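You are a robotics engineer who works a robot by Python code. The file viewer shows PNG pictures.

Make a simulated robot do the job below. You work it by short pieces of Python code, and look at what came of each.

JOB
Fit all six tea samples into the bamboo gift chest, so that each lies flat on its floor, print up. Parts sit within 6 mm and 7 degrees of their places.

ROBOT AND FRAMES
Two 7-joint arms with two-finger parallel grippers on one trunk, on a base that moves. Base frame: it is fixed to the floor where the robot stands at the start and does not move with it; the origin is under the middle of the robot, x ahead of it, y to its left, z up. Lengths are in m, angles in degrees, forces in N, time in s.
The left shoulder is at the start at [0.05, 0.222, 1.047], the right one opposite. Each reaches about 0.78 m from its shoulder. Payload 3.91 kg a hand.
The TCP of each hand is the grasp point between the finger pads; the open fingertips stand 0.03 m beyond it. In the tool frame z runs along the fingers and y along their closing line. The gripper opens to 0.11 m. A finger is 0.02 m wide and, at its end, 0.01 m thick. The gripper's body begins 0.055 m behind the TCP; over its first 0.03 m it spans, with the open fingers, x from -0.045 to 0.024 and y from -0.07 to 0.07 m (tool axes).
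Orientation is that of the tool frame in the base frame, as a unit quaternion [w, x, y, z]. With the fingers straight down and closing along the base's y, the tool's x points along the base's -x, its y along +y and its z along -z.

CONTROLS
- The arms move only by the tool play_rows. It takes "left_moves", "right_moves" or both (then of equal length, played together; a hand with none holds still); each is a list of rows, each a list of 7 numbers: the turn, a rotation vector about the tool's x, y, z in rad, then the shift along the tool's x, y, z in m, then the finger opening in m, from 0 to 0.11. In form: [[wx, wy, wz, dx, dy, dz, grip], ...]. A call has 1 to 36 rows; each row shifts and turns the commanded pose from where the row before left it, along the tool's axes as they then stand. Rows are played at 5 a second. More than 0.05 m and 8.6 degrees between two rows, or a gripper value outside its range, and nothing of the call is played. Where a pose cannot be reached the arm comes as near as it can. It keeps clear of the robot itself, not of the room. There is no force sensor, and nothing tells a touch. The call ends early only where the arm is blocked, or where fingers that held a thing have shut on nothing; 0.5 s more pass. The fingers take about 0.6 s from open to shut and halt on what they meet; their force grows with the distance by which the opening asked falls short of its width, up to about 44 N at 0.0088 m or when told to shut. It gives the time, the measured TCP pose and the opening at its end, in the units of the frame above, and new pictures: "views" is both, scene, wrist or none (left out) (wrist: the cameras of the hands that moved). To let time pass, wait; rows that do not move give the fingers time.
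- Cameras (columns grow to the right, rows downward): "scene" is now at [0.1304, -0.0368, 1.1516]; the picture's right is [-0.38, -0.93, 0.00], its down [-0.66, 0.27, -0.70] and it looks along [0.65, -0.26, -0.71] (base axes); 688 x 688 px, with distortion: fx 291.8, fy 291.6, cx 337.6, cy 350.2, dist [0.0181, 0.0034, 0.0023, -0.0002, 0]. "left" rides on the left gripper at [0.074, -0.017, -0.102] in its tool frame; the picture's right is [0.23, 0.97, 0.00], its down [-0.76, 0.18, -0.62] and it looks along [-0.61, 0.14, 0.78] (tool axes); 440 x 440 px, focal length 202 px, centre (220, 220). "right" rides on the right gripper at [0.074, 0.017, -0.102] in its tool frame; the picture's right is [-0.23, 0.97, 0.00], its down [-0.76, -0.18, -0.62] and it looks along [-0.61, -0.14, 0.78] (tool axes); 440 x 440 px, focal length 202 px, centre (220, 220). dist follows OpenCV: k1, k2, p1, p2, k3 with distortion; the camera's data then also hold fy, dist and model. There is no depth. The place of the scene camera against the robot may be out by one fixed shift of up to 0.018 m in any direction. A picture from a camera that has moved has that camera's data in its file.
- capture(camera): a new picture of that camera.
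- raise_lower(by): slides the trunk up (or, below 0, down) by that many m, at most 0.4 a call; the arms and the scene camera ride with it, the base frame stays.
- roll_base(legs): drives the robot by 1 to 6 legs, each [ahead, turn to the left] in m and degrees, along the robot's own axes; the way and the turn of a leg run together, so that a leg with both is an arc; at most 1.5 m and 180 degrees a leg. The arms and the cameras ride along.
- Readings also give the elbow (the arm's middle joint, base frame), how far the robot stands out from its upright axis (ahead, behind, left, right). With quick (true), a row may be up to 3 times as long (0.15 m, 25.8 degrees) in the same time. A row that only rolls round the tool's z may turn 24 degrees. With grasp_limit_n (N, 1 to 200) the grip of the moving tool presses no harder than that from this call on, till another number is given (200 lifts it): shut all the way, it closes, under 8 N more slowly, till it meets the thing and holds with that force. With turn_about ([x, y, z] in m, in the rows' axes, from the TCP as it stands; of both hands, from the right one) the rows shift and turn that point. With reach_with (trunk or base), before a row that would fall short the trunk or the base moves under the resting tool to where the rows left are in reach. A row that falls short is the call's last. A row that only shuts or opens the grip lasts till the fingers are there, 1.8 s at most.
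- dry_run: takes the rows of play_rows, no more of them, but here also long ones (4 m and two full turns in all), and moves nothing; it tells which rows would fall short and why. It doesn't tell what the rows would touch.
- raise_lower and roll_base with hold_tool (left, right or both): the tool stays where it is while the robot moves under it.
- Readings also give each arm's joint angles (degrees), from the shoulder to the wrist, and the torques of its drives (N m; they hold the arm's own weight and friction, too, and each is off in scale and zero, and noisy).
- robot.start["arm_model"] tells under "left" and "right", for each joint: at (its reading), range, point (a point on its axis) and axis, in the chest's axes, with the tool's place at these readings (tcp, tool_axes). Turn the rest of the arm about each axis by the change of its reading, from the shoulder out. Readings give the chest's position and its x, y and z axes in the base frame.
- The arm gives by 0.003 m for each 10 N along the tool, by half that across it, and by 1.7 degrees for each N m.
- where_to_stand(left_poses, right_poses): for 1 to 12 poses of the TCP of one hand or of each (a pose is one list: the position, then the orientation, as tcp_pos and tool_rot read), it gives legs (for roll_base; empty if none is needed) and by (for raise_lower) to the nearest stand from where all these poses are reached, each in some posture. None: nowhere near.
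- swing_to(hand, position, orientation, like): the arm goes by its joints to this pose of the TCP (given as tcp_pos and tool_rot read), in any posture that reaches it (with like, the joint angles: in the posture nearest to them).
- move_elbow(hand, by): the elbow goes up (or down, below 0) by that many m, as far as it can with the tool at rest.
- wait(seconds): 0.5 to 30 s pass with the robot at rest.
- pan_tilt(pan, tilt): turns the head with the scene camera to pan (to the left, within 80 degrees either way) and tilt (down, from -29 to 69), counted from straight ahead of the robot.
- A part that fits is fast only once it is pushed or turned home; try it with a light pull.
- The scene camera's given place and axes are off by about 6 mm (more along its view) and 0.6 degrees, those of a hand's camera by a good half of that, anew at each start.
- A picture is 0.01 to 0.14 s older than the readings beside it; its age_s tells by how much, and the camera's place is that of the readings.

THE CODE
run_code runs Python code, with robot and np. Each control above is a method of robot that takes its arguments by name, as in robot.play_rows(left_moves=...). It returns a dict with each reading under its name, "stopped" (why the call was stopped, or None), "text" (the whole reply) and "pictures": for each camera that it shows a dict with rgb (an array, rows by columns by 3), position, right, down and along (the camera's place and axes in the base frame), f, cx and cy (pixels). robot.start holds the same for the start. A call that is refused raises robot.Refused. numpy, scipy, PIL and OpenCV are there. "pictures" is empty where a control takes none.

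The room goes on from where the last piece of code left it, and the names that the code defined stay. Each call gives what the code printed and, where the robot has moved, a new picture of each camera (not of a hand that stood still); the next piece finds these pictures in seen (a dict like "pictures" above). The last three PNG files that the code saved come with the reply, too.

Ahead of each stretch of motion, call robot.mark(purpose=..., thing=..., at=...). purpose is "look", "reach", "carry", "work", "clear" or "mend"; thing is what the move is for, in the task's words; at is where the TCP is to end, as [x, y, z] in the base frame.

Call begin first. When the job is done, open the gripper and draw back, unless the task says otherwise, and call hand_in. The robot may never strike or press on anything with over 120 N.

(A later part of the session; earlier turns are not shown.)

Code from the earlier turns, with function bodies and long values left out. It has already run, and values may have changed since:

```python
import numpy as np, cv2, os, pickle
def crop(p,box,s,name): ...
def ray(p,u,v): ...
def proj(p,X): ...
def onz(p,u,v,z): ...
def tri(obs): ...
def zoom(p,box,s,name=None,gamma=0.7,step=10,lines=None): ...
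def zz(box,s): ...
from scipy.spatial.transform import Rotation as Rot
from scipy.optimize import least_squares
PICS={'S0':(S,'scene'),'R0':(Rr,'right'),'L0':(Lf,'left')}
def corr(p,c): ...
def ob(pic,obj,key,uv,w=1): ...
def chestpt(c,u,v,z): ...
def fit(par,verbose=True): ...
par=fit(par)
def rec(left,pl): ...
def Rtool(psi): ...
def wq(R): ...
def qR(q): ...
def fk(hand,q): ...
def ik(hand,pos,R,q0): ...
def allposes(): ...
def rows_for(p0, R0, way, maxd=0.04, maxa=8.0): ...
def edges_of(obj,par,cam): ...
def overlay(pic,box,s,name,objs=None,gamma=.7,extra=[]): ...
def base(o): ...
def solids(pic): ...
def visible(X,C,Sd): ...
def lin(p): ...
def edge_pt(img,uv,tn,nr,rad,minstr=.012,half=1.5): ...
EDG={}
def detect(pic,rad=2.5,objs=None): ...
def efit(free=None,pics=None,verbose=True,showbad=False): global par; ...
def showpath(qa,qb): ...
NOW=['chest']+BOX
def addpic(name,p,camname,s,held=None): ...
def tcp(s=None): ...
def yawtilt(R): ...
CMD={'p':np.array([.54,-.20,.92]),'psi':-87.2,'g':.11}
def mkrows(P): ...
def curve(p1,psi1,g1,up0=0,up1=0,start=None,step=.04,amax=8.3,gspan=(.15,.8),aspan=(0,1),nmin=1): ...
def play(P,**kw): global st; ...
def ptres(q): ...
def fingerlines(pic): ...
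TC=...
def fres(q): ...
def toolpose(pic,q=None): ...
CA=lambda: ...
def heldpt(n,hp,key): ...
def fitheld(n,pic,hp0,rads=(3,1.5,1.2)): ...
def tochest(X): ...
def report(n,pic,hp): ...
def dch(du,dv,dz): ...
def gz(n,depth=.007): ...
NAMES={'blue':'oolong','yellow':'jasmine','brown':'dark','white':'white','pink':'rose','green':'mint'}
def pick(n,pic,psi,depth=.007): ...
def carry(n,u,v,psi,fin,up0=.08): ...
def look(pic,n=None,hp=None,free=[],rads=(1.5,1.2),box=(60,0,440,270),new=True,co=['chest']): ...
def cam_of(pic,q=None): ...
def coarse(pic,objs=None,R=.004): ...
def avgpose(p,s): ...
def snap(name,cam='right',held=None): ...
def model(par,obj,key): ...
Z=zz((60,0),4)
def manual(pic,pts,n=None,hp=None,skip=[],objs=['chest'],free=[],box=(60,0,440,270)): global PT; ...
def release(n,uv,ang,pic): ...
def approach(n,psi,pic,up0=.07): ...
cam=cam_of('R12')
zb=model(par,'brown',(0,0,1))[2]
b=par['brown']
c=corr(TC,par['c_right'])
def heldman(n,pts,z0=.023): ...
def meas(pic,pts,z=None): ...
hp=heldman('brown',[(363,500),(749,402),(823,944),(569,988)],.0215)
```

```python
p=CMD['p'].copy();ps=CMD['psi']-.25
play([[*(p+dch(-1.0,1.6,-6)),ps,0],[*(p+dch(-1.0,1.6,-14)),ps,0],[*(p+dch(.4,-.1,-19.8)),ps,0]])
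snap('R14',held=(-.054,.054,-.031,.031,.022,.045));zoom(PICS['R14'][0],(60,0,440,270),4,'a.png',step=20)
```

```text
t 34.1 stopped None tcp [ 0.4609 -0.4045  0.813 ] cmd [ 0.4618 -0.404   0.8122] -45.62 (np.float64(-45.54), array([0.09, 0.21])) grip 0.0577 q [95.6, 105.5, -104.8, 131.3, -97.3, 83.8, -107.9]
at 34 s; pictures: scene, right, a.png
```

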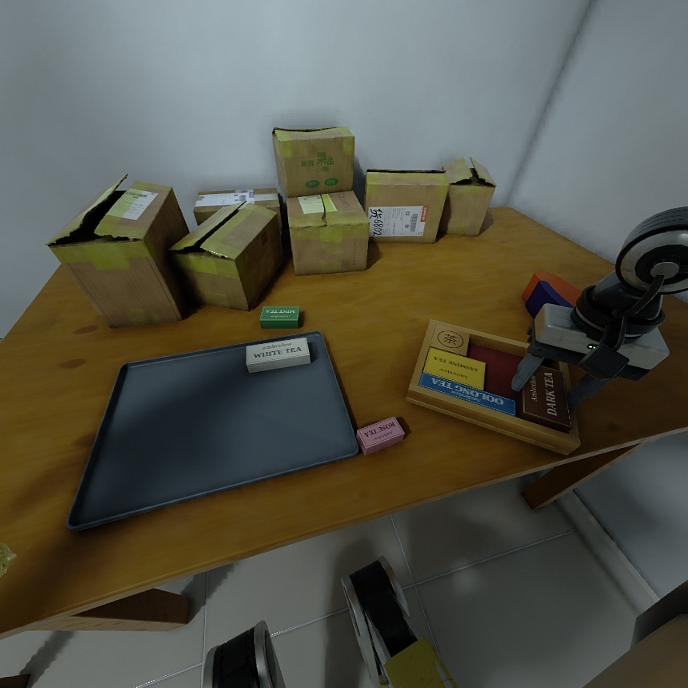

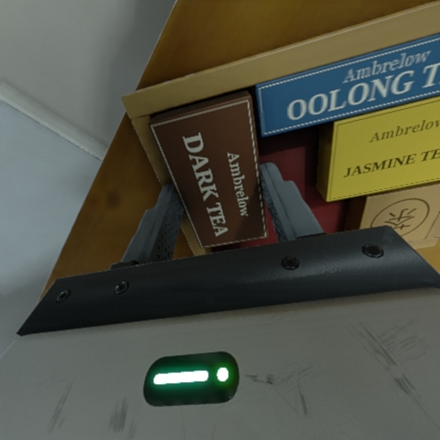

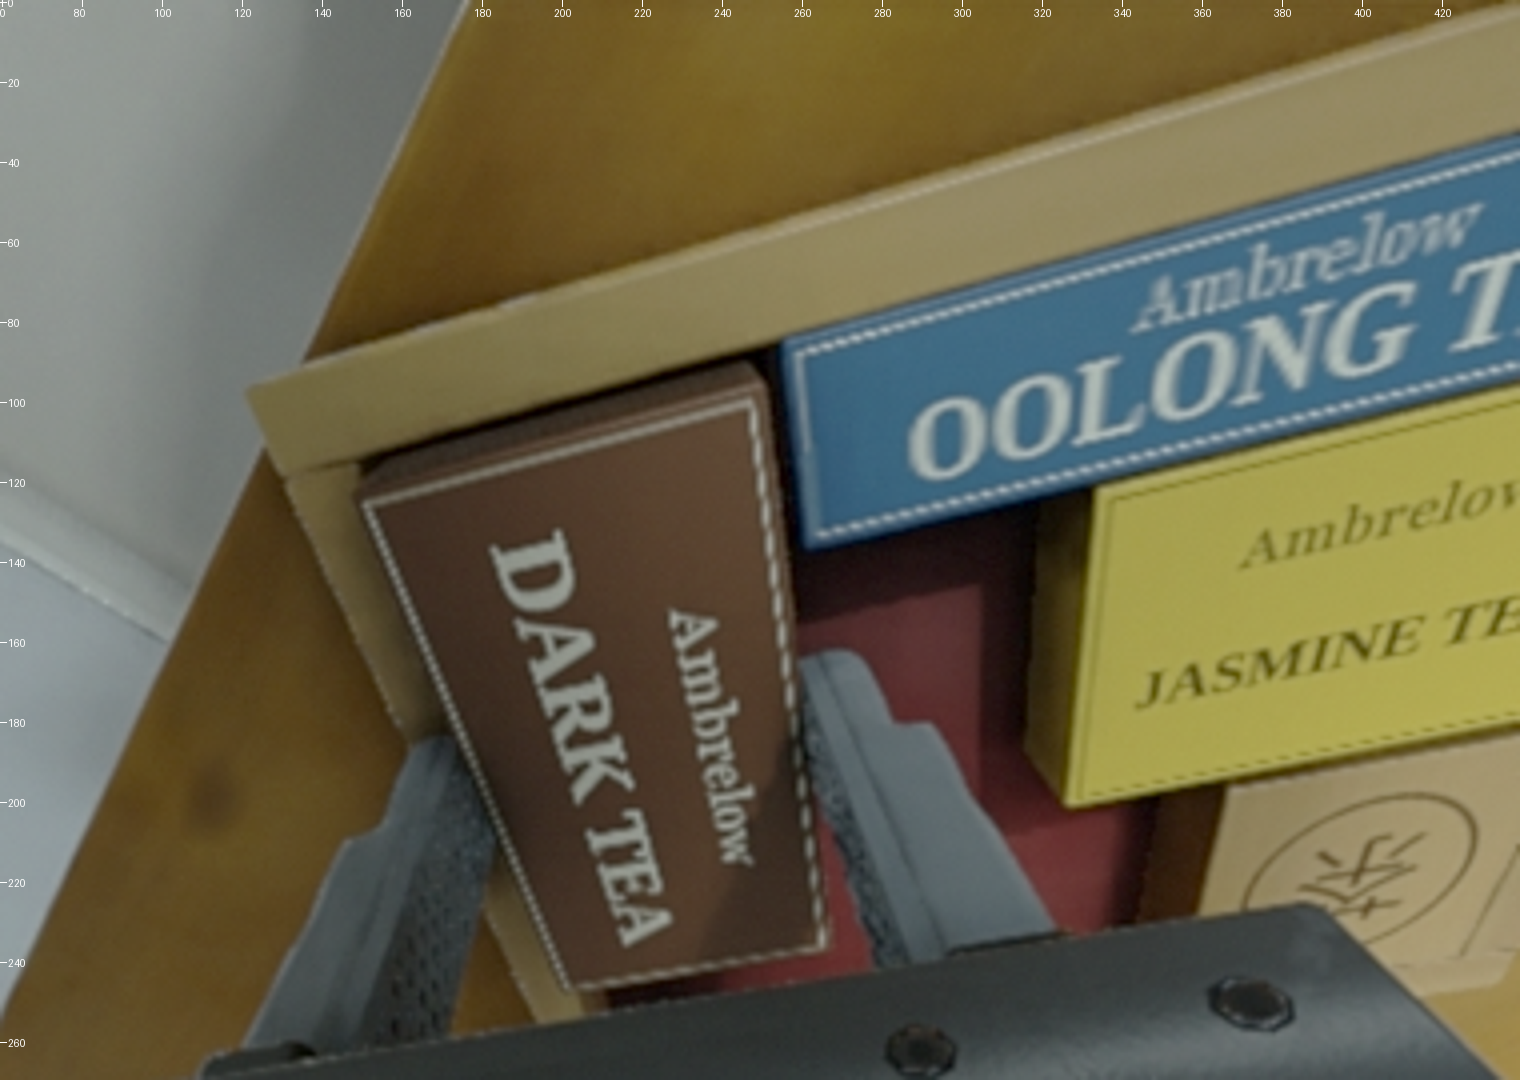

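```python
B=manual('R14',{'oNR':(244,388),'NR':(359,460),'B':(1229,789),'FL':(1462,957),'oFL':(1500,984)},'brown',hp,skip=[('oNL','oNR')])
meas('R14',[(798,353),(816,535),(1097,487),(1065,808)])
```

```text
pt res [-0.5 -0.1  0.7 -0.1  0.3  0.2 -0.5 -0.1 -0.2  0.3]
tool [ 0.4598 -0.4049  0.8122] err [-2.  -0.9 -0. ] (np.float64(-45.75), array([0.01, 0.13])) tips over floor 22.5
bottom corners mm
 [[196.1 104.9   9.4]
 [195.9   1.9   9.8]
 [137.7   2.   10. ]
 [137.9 105.1   9.6]] centre [166.9  53.5   9.7]
d_R14 [-0.0002 -0.0002  0.0003  0.0007 -0.0019  0.0022] +- [0.0001 0.0001 0.0001 0.0014 0.0011 0.0008]
rms 0.6488433057267109
tool [ 0.46   -0.4047  0.8121] err [-1.8 -0.7 -0.1] (np.float64(-45.79), array([0.04, 0.18])) tips over floor 22.4
bottom corners mm
 [[195.8 104.9   9.2]
 [195.5   1.8   9.7]
 [137.4   2.   10. ]
 [137.6 105.1   9.5]] centre [166.6  53.4   9.6]
chest NL NR 12 -0.1
chest BF B 4 0.0
chest B BL 17 -0.2
chest BFf Bf 2 0.0
chest oNR oFR 8 0.4
(798, 353) [131.3   1.7  21.4]
(816, 535) [131.4  26.   21.4]
(1097, 487) [89.8 29.  21.4]
(1065, 808) [89.8 87.5 21.4]
at 34 s; pictures: a.png
```

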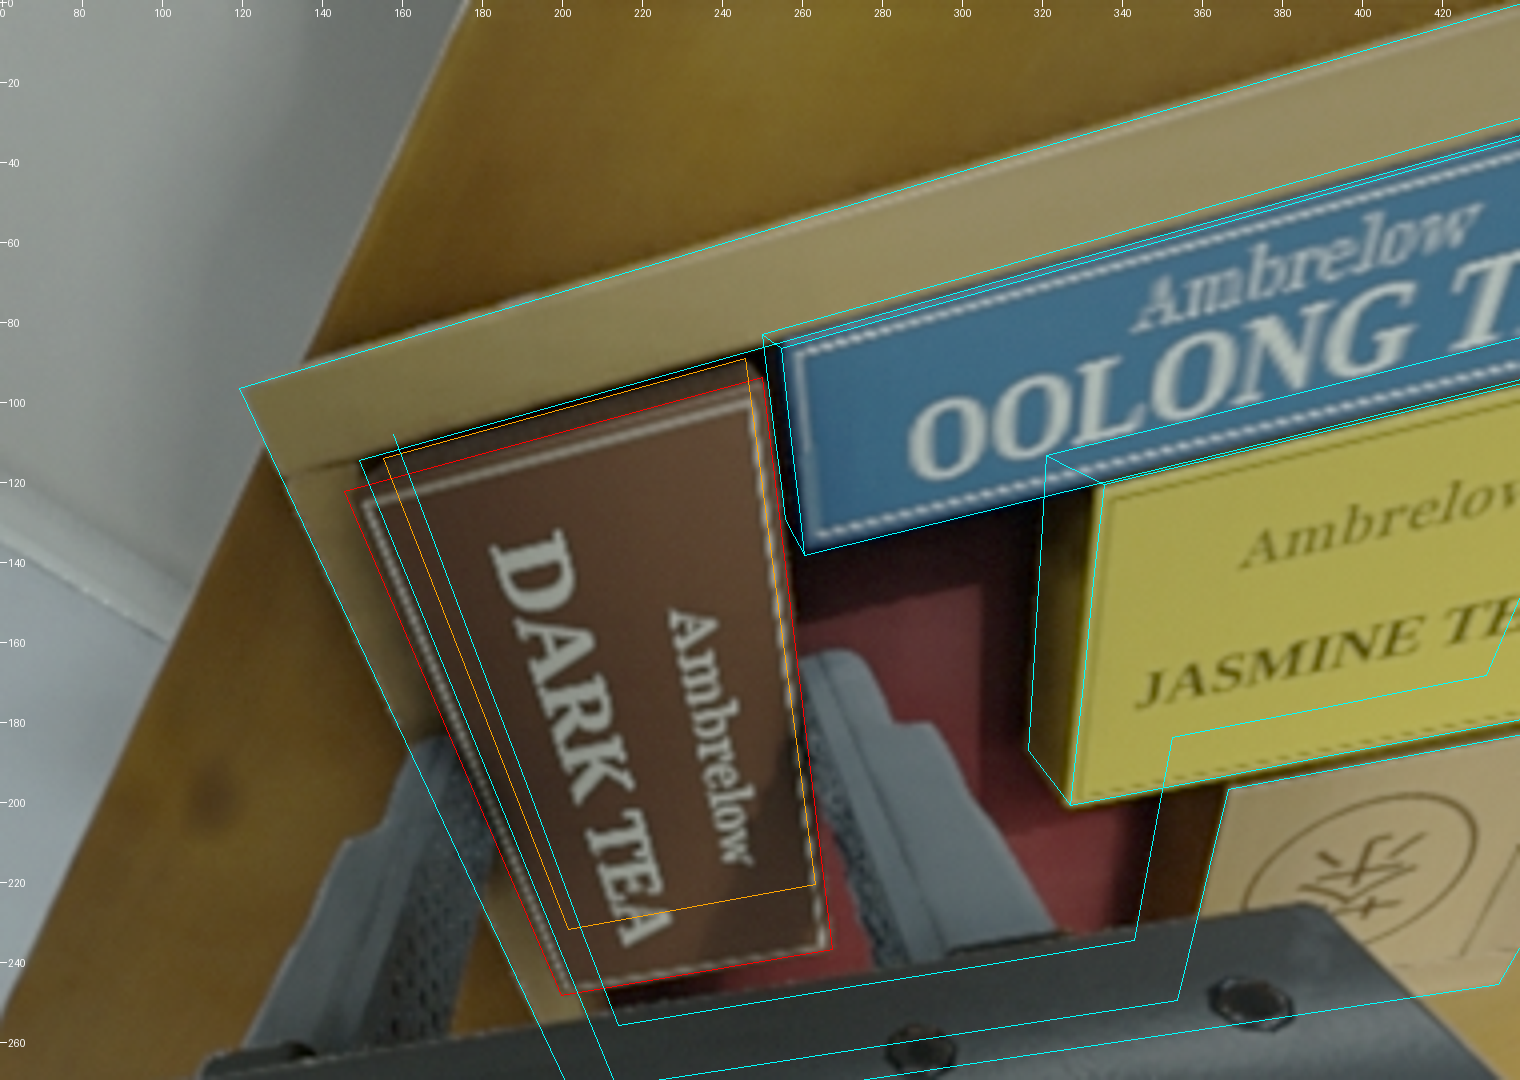

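```python
def release(n,uv,ang,pic,nudge=None,dpsi=0):
    P=[];p=CMD['p'];ps=CMD['psi']+dpsi
    if nudge is not None: p=p+dch(*nudge);play([[*p,ps,0]])
    robot.mark(purpose="clear",thing=NAMES[n]+" tea sample",at=[float(x) for x in p])
    play([[*p,ps,par[n][4]+.012]])
    par[n+'@in']=np.array([*uv,ang]);NOW.append(n+'@in');snap(pic)
    zoom(PICS[pic][0],(60,0,440,270),4,'b.png',step=20)
def approach(n,psi,pic,up0=.07):
    robot.mark(purpose="reach",thing=NAMES[n]+" tea sample",at=[float(x) for x in [*par[n][:2],gz(n)]])
    play(curve([*par[n][:2],gz(n)+.033],psi,par[n][4]+.02,up0=up0,up1=.05,step=.045,aspan=(.08,1)))
    snap(pic);print('err',toolpose(pic)[0]-CMD['p']);overlay(pic,(130,70,300,240),6,'a.png',objs=[n])
release('brown',(.1664,.052),np.pi/2,'R15',nudge=(0,-1.7,-.5),dpsi=.1)
approach('white',np.degrees(par['white'][2])-180,'R16')
```

```text
t 34.5 stopped None tcp [ 0.4604 -0.4021  0.812 ] cmd [ 0.4606 -0.4028  0.8117] -45.52 (np.float64(-45.8), array([0., 0.])) grip 0.0577 q [95.5, 105.5, -104.8, 131.5, -97.4, 83.8, -107.5]
t 35.1 stopped None tcp [ 0.4604 -0.402   0.812 ] cmd [ 0.4606 -0.4028  0.8117] -45.52 (np.float64(-45.8), array([-0.04, -0.11])) grip 0.07 q [95.5, 105.4, -104.8, 131.5, -97.4, 83.8, -107.5]
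t 38.2 stopped None tcp [ 0.6962 -0.0723  0.83  ] cmd [ 0.6957 -0.0723  0.8318] -99.65 (np.float64(-99.65), array([0.18, 0.15])) grip 0.0638 q [93.4, 21.2, -100.1, 82.5, -85.6, 81.5, -19.5]
err [ 0.00010105  0.0002234  -0.00225902]
at 38 s; pictures: scene, right, b.png, a.png
```

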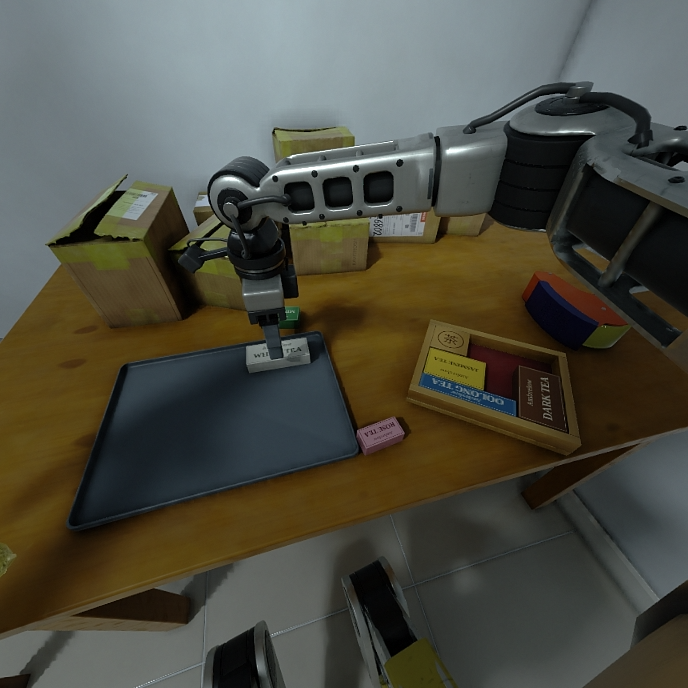

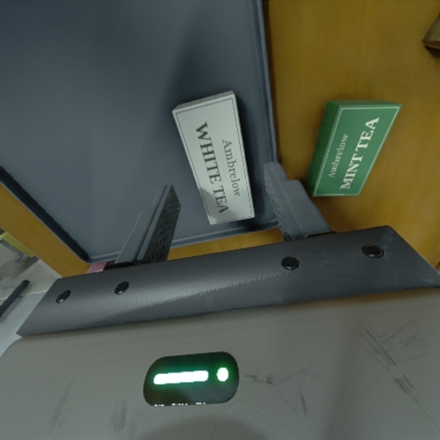

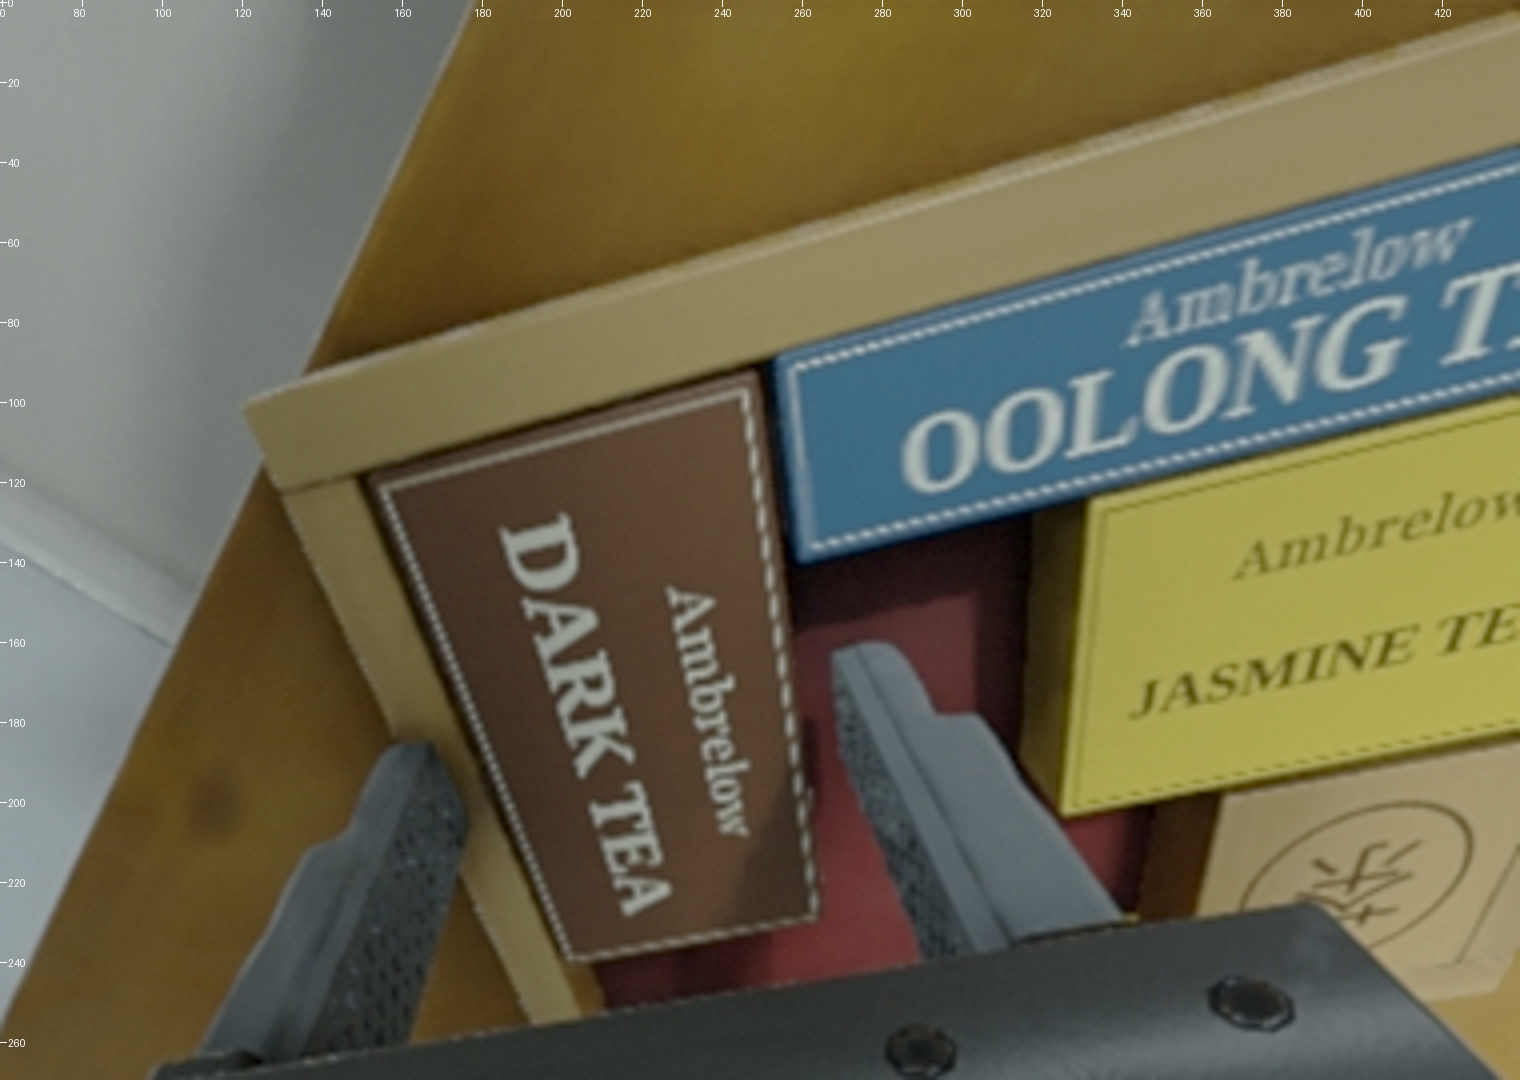

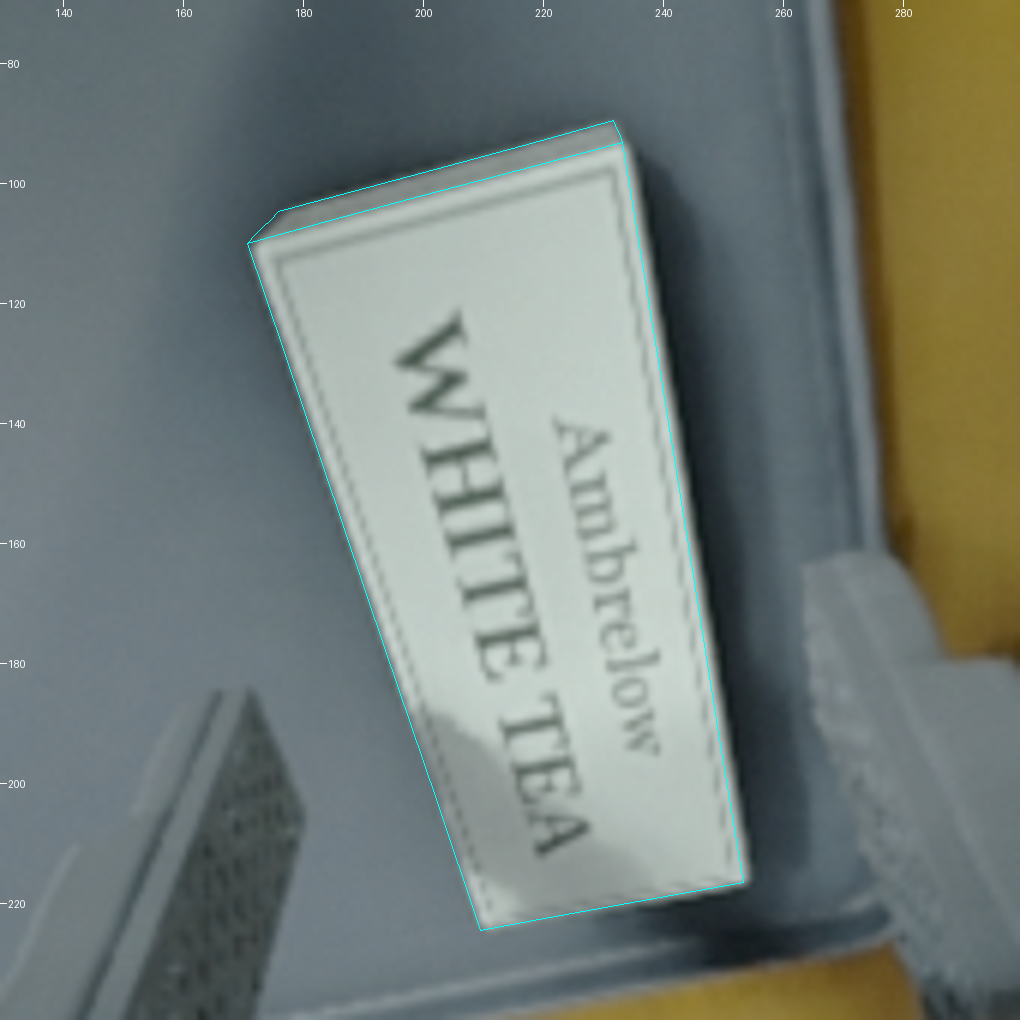

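```python
pick('white','R16',np.degrees(par['white'][2])-180,depth=.0079)
carry('white',.140,.127,CA(),(.1436,.1284),up0=.08)
snap('R17',held=(-.054,.054,-.023,.023,.022,.045));zoom(PICS['R17'][0],(0,0,380,280),4,'a.png',step=20)
```

```text
t 40.1 stopped None tcp [ 0.6948 -0.0726  0.7985] cmd [ 0.6957 -0.0724  0.7995] -99.65 (np.float64(-99.57), array([0.1 , 0.24])) grip 0.0431 q [90.4, 21.2, -101.6, 82.2, -88.0, 78.5, -19.4]
t 43.0 stopped None tcp [ 0.5312 -0.4364  0.8312] cmd [ 0.5298 -0.4375  0.832 ] -135.37 (np.float64(-135.08), array([0.21, 0.09])) grip 0.0431 q [97.6, 94.1, -102.4, 114.7, -92.5, 85.7, -23.9]
at 43 s; pictures: scene, right, a.png
```

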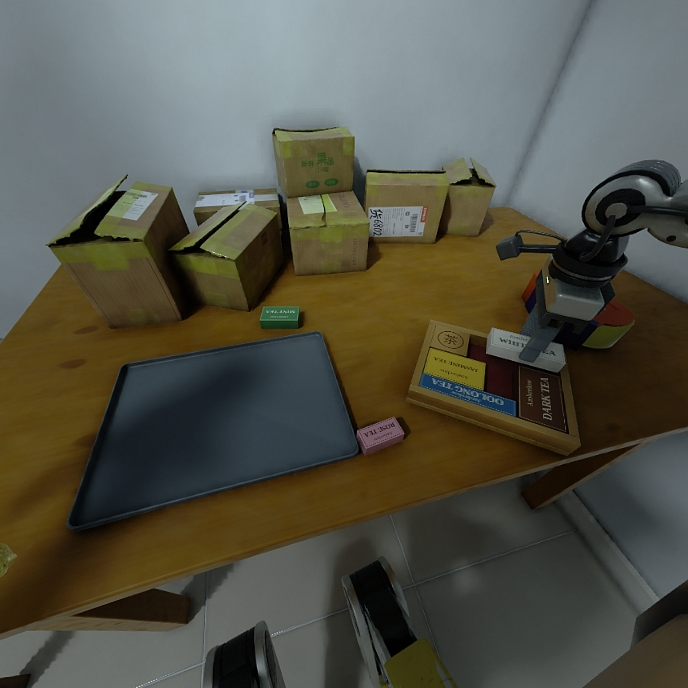

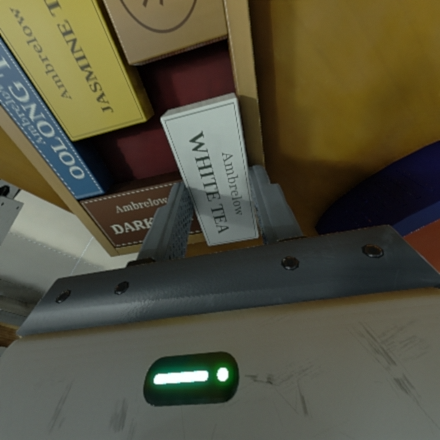

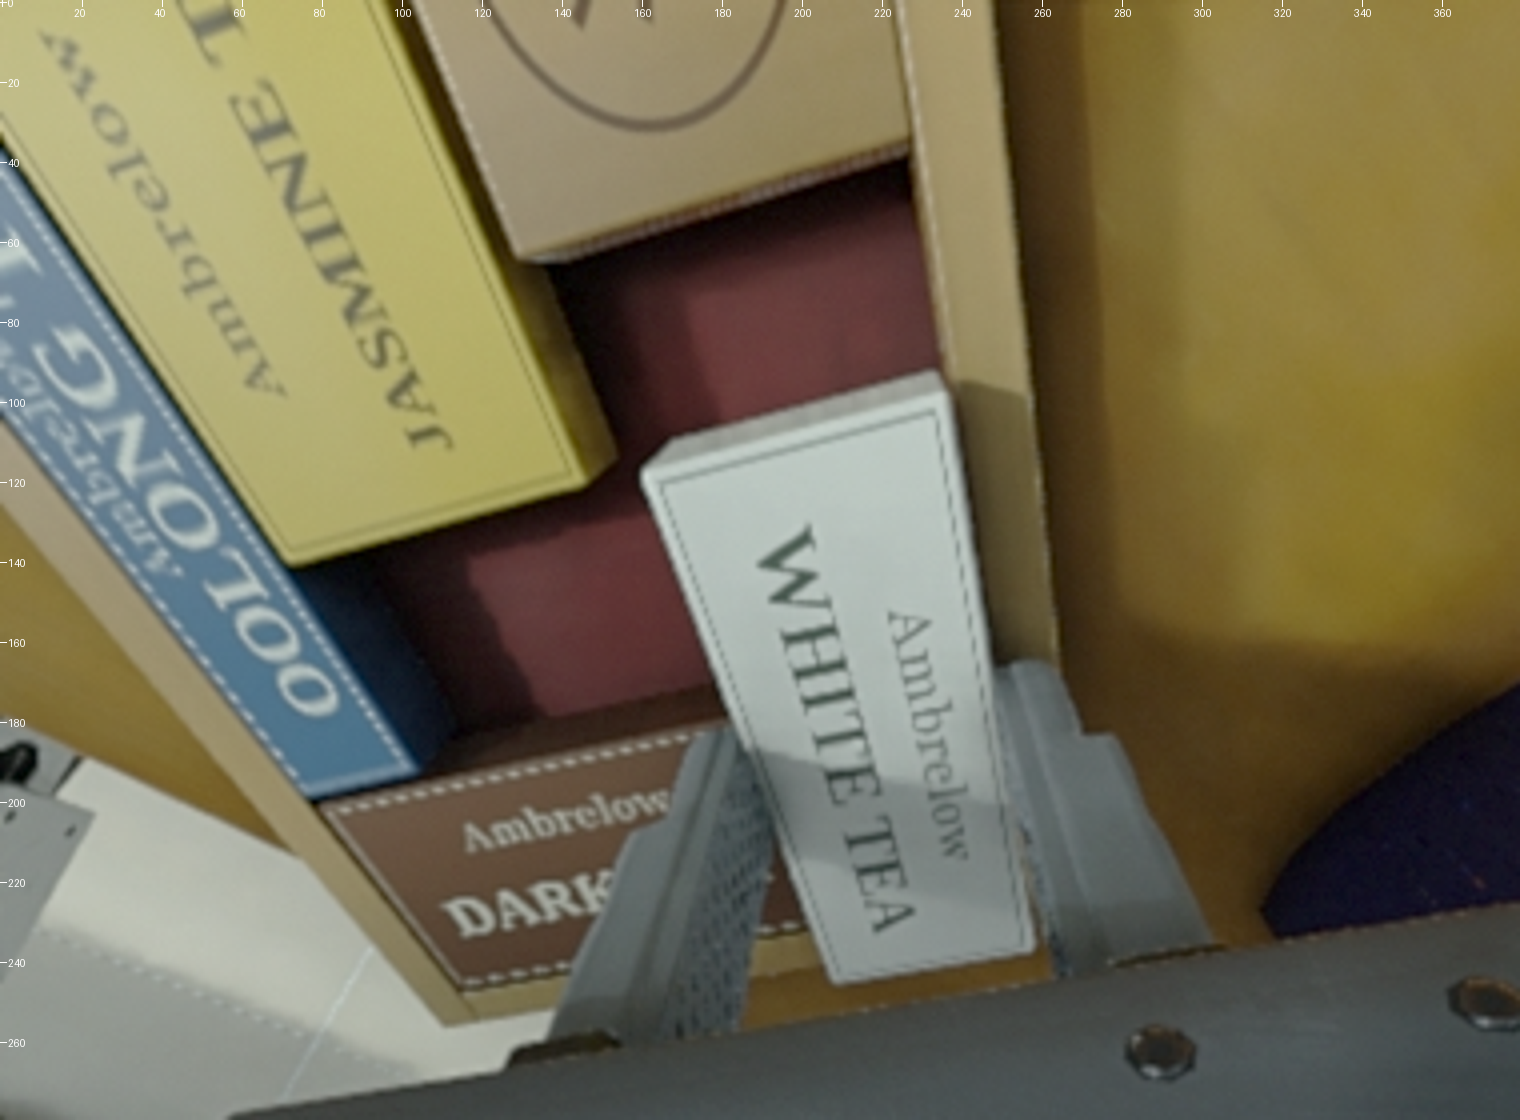

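```python
Z=zz((60,0),4)
manual('R15',{'oNR':(241,406),'NR':(356,475),'B':(1224,796),'FL':(1457,962),'oFL':(1495,989)},skip=[('oNL','oNR'),('NR','FR')])
meas('R15',[(382,488),(742,392),(815,916),(574,960)])
Z=zz((0,0),4)
hp=heldman('white',[(660,486),(933,413),(1027,943),(840,976)],.0225)
print(fitheld('white','R17',hp,rads=(1.2,1.)))
B=manual('R17',{'oNR':(444,1027),'NR':(459,992),'B':(522,258),'BF':(912,139)},'white',hp,skip=[('BF','B'),('NL','NR')],box=(0,0,380,280))
meas('R17',[(289,568),(585,487),(421,772),(333,811),(467,983)])
```

```text
pt res [-0.4 -0.4  0.6 -0.1  0.1  0.4 -0.4  0.  -0.   0.3]
d_R15 [-0.     -0.     -0.0001  0.0004 -0.0011  0.0023] +- [0.0001 0.0001 0.0001 0.0014 0.0012 0.0008]
rms 0.6594534347190227
chest NL NR 18 -0.0
chest B BL 18 -0.0
chest oNR oFR 10 0.3
(382, 488) [192.3   2.5  21.4]
(742, 392) [138.3   2.9  21.4]
(815, 916) [138.6 101.8  21.4]
(574, 960) [192.2 102.1  21.4]
held [ 0.9  0.1 23.6] [ 0.07  0.07 -0.22] [-0.2  0.   0.2 -0.1 -0.5  0.3  0.6 -0.1]
held [ 1.3 -0.  22.8] [ 0.16 -0.01  0.13] rms 0.12 [19, 30, 11]
[ 0.0013179  -0.00000783  0.02283908  0.00271355 -0.0002453   0.0022707 ]
pt res [-0.3  0.1  0.1 -0.6 -0.3  0.4  0.4 -0.1]
tool [ 0.5303 -0.4367  0.8314] err [ 0.5  0.8 -0.6] (np.float64(-135.23), array([0.25, 0.05])) tips over floor 41.7
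bottom corners mm
 [[189.7 105.6  26.4]
 [ 86.6 105.   27. ]
 [ 86.3 148.2  27. ]
 [189.5 148.9  26.5]] centre [138.  126.9  26.7]
d_R17 [-0.     -0.0003  0.0002 -0.0016 -0.0016  0.0011] +- [0.0001 0.0001 0.0001 0.0012 0.0011 0.0012]
rms 0.672738482614023
tool [ 0.5304 -0.4366  0.8306] err [ 0.6  0.9 -1.4] (np.float64(-135.34), array([0.11, 0.01])) tips over floor 40.9
bottom corners mm
 [[189.7 105.5  25.8]
 [ 86.5 105.   26.1]
 [ 86.3 148.3  26.1]
 [189.5 148.7  25.8]] centre [138.  126.9  26. ]
chest FR BF 2 0.6
chest B BL 10 -0.2
chest oNL oNR 15 -0.1
chest oFR oFL 10 0.2
(289, 568) [90.2 29.2 21.4]
(585, 487) [89.8 87.1 21.4]
(421, 772) [133.3  28.3  21.4]
(333, 811) [137.8   3.9  21.4]
(467, 983) [192.6   4.1  21.4]
at 43 s; pictures: a.png
```

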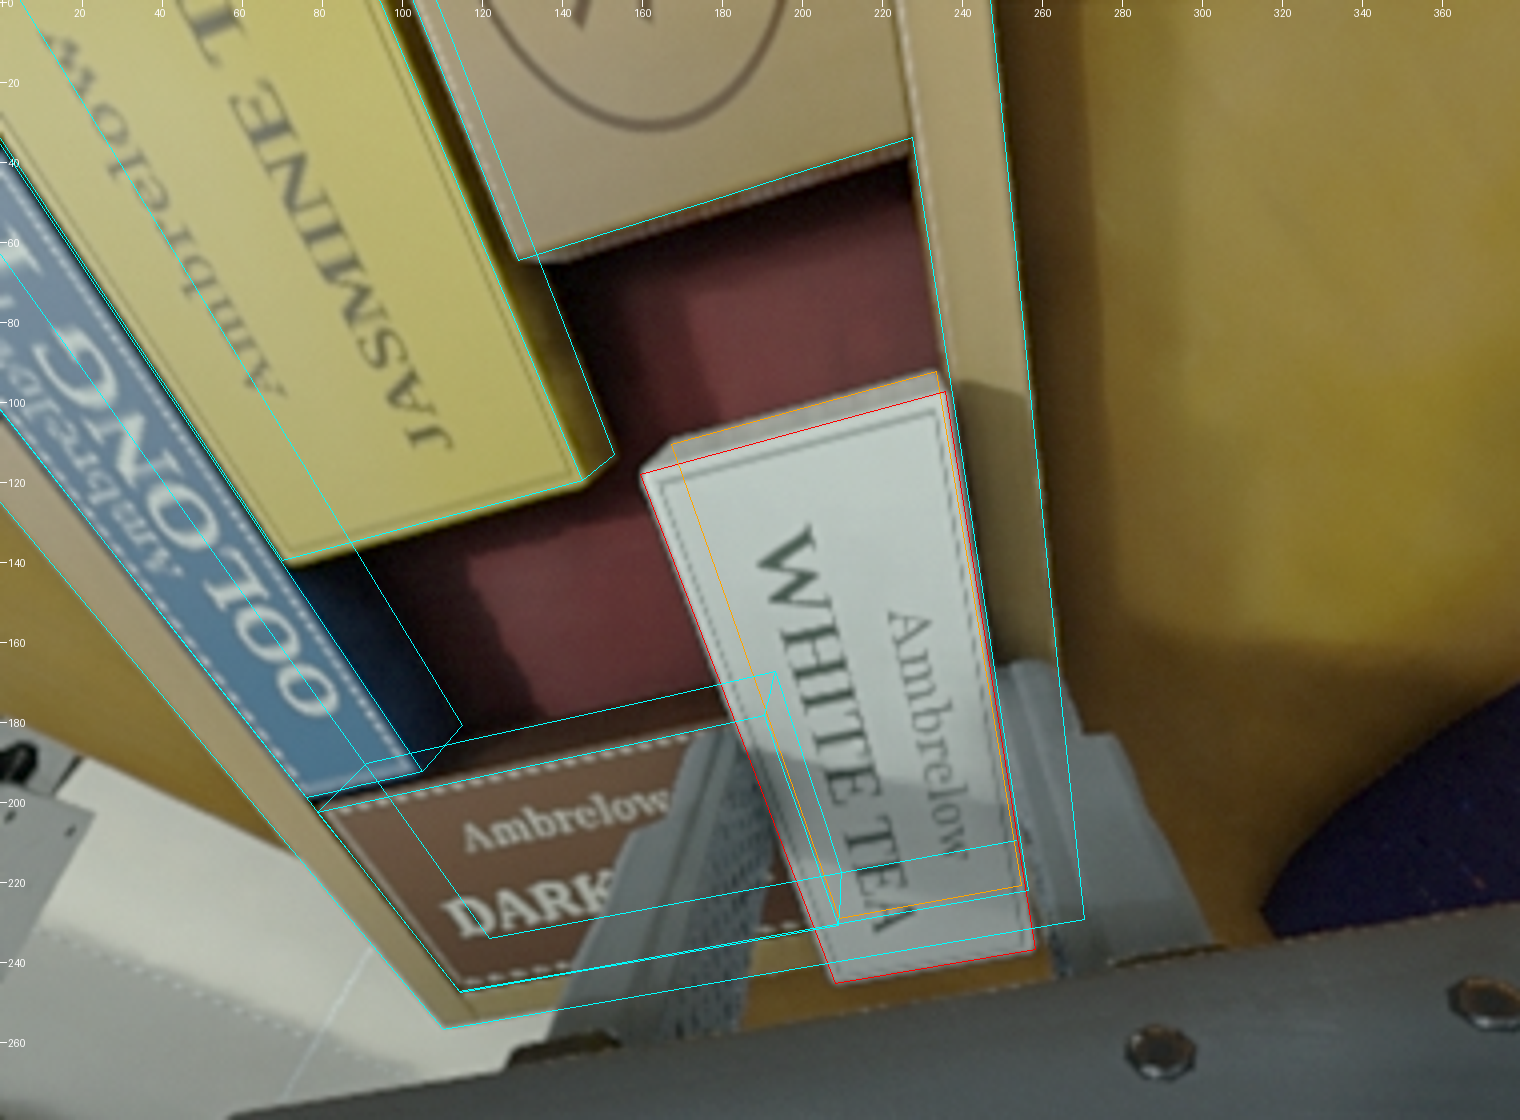

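```python
par['brown@in']=np.array([.1653,.0523,np.pi/2]);par['yellow@in']=np.array([.0455,.0582,0])
p=CMD['p'].copy();ps=CMD['psi']-.1
play([[*(p+dch(1.8,.2,-8)),ps,0],[*(p+dch(3.6,.5,-15)),ps,0],[*(p+dch(5.5,1.2,-18.4)),ps,0]])
snap('R18',held=(-.054,.054,-.023,.023,.022,.045));zoom(PICS['R18'][0],(0,0,380,280),4,'a.png',step=20)
```

```text
t 43.8 stopped None tcp [ 0.5273 -0.4418  0.8119] cmd [ 0.5267 -0.4422  0.8136] -135.47 (np.float64(-135.23), array([0.11, 0.04])) grip 0.0431 q [95.5, 94.6, -103.9, 114.1, -93.9, 82.3, -24.8]
at 44 s; pictures: scene, right, a.png
```

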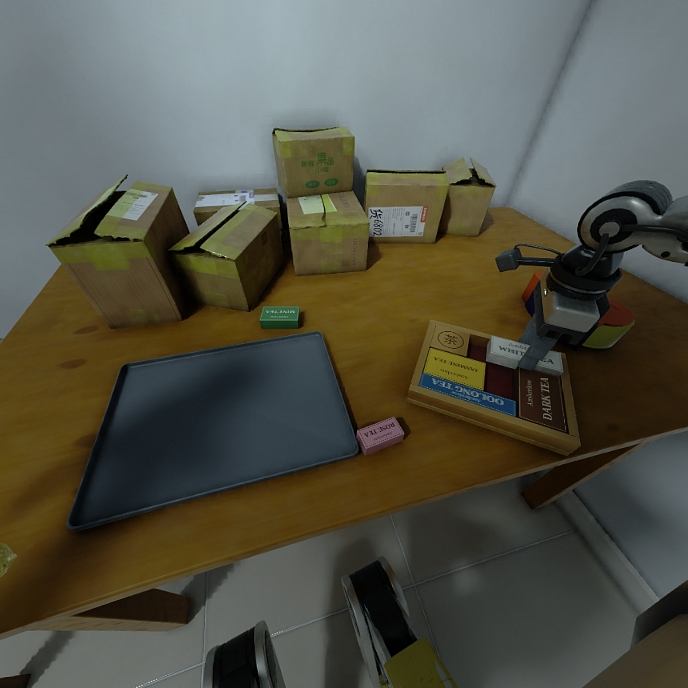

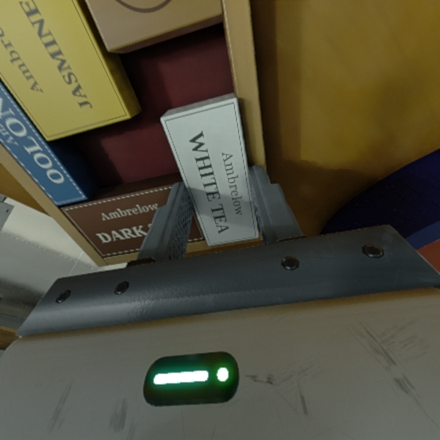

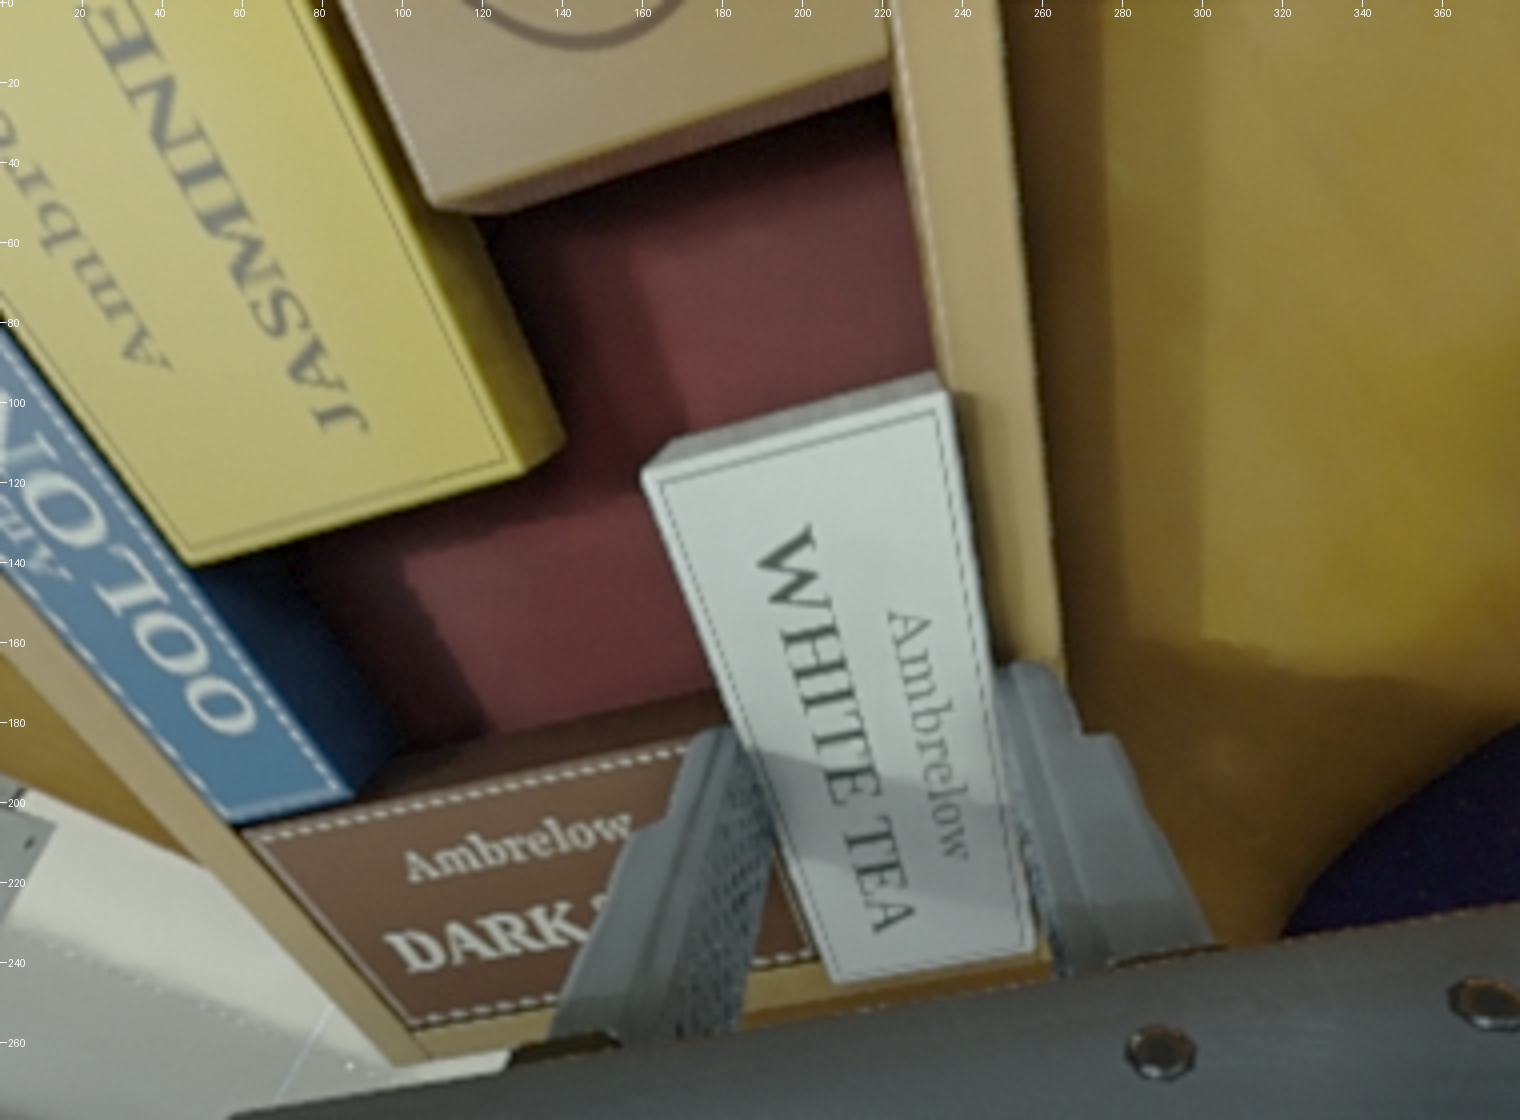

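```python
B=manual('R18',{'oNR':(396,1069),'NR':(409,1032),'B':(434,208),'BF':(890,53),'Bf':(496,216)},'white',hp,skip=[('BF','B'),('NL','NR')],box=(0,0,380,280))
```

```text
pt res [-0.3  0.1  0.3 -0.5 -0.4 -0.1  0.7  0.8 -0.4 -0.7]
tool [ 0.5271 -0.4421  0.8127] err [ 0.4  0.1 -0.9] (np.float64(-135.41), array([0.22, 0.05])) tips over floor 23.0
bottom corners mm
 [[195.7 107.1   7.8]
 [ 92.5 106.7   8.3]
 [ 92.4 150.    8.3]
 [195.6 150.3   7.8]] centre [144.  128.5   8.1]
d_R18 [ 0.     -0.0002 -0.0001 -0.0001 -0.0018  0.0016] +- [0.0001 0.0001 0.0001 0.0011 0.001  0.0011]
rms 0.7216320625824756
tool [ 0.5271 -0.442   0.8125] err [ 0.4  0.2 -1.1] (np.float64(-135.43), array([0.15, 0.03])) tips over floor 22.8
bottom corners mm
 [[195.7 106.9   7.6]
 [ 92.5 106.6   8. ]
 [ 92.4 149.9   8. ]
 [195.6 150.2   7.6]] centre [144.  128.4   7.8]
chest FR BF 5 0.8
chest B BL 6 -0.1
chest oNL oNR 11 -0.2
chest oFR oFL 9 0.0
at 44 s; pictures: a.png
```

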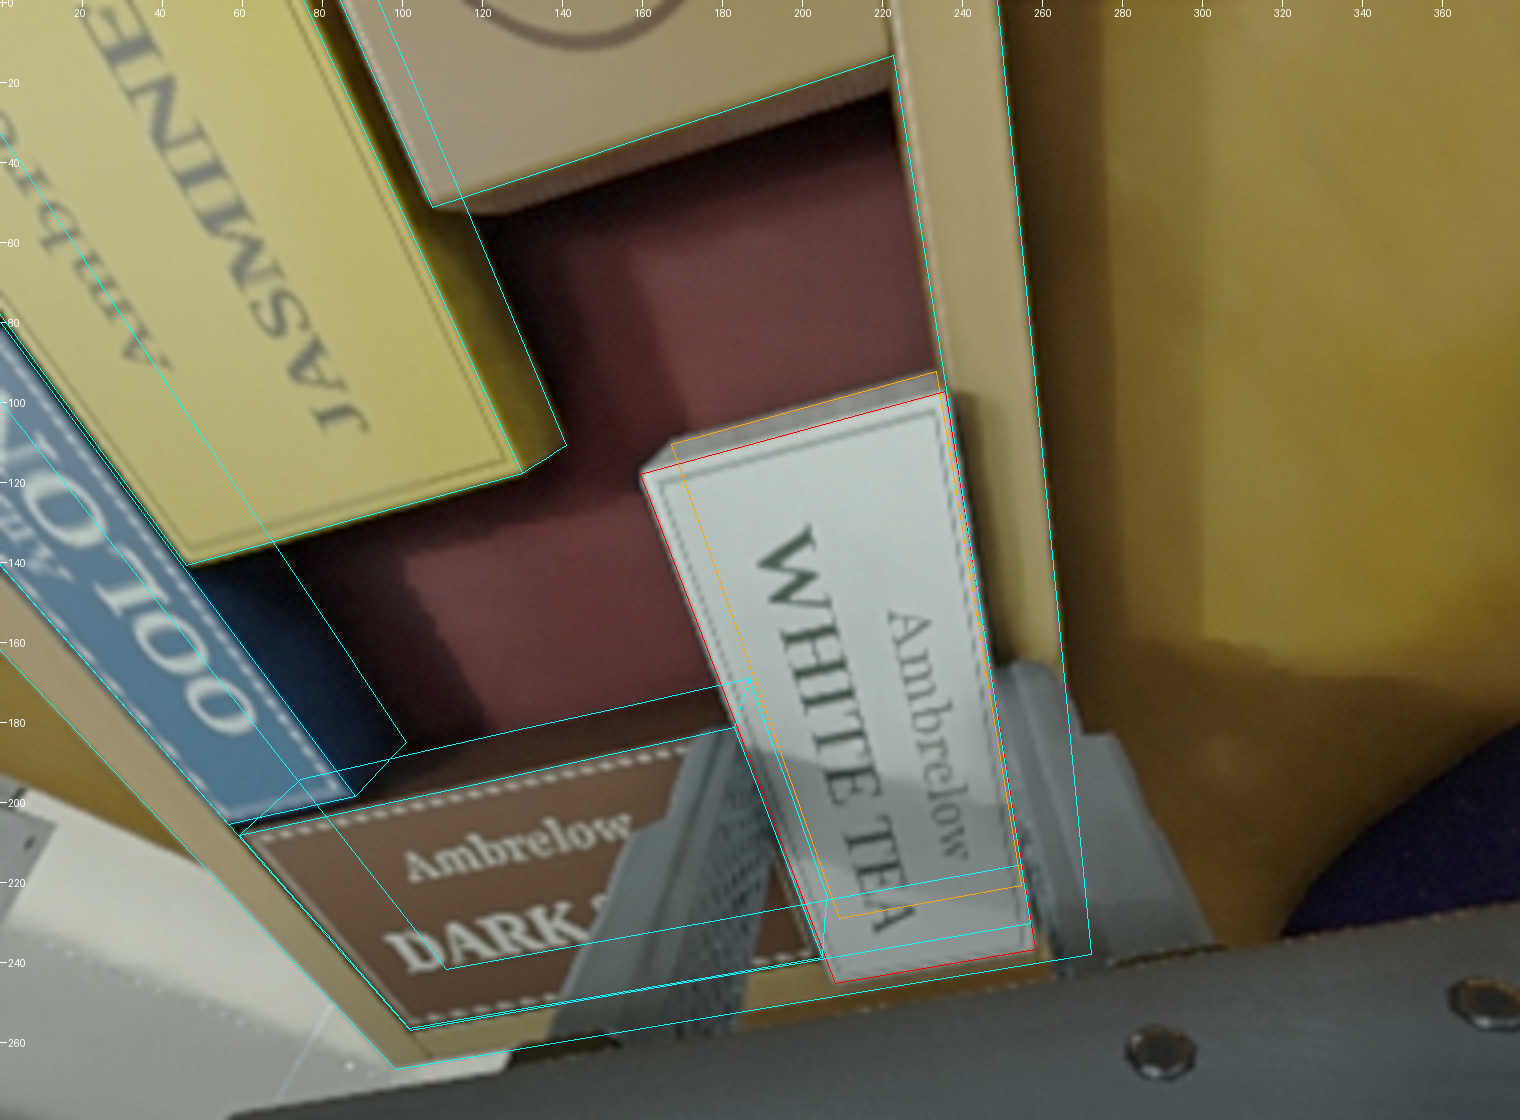

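```python
release('white',(.1436,.1282),0,'R19')
approach('pink',np.degrees(par['pink'][2])-180,'R20',up0=.06)
zoom(PICS['R19'][0],(0,0,380,280),4,'b.png',step=20)
```

```text
t 44.4 stopped None tcp [ 0.5272 -0.4419  0.8118] cmd [ 0.5267 -0.4422  0.8136] -135.47 (np.float64(-135.18), array([0.11, 0.04])) grip 0.0558 q [95.5, 94.6, -103.9, 114.1, -93.9, 82.3, -24.9]
t 46.3 stopped None tcp [ 0.4984 -0.1636  0.8277] cmd [ 0.4986 -0.1641  0.8273] -90.11 (np.float64(-90.32), array([ 0.08, -0.24])) grip 0.0485 q [95.8, 51.9, -103.5, 137.1, -94.2, 81.6, -4.6]
err [-0.00087709  0.00043972  0.00040023]
at 46 s; pictures: scene, right, a.png, b.png
```

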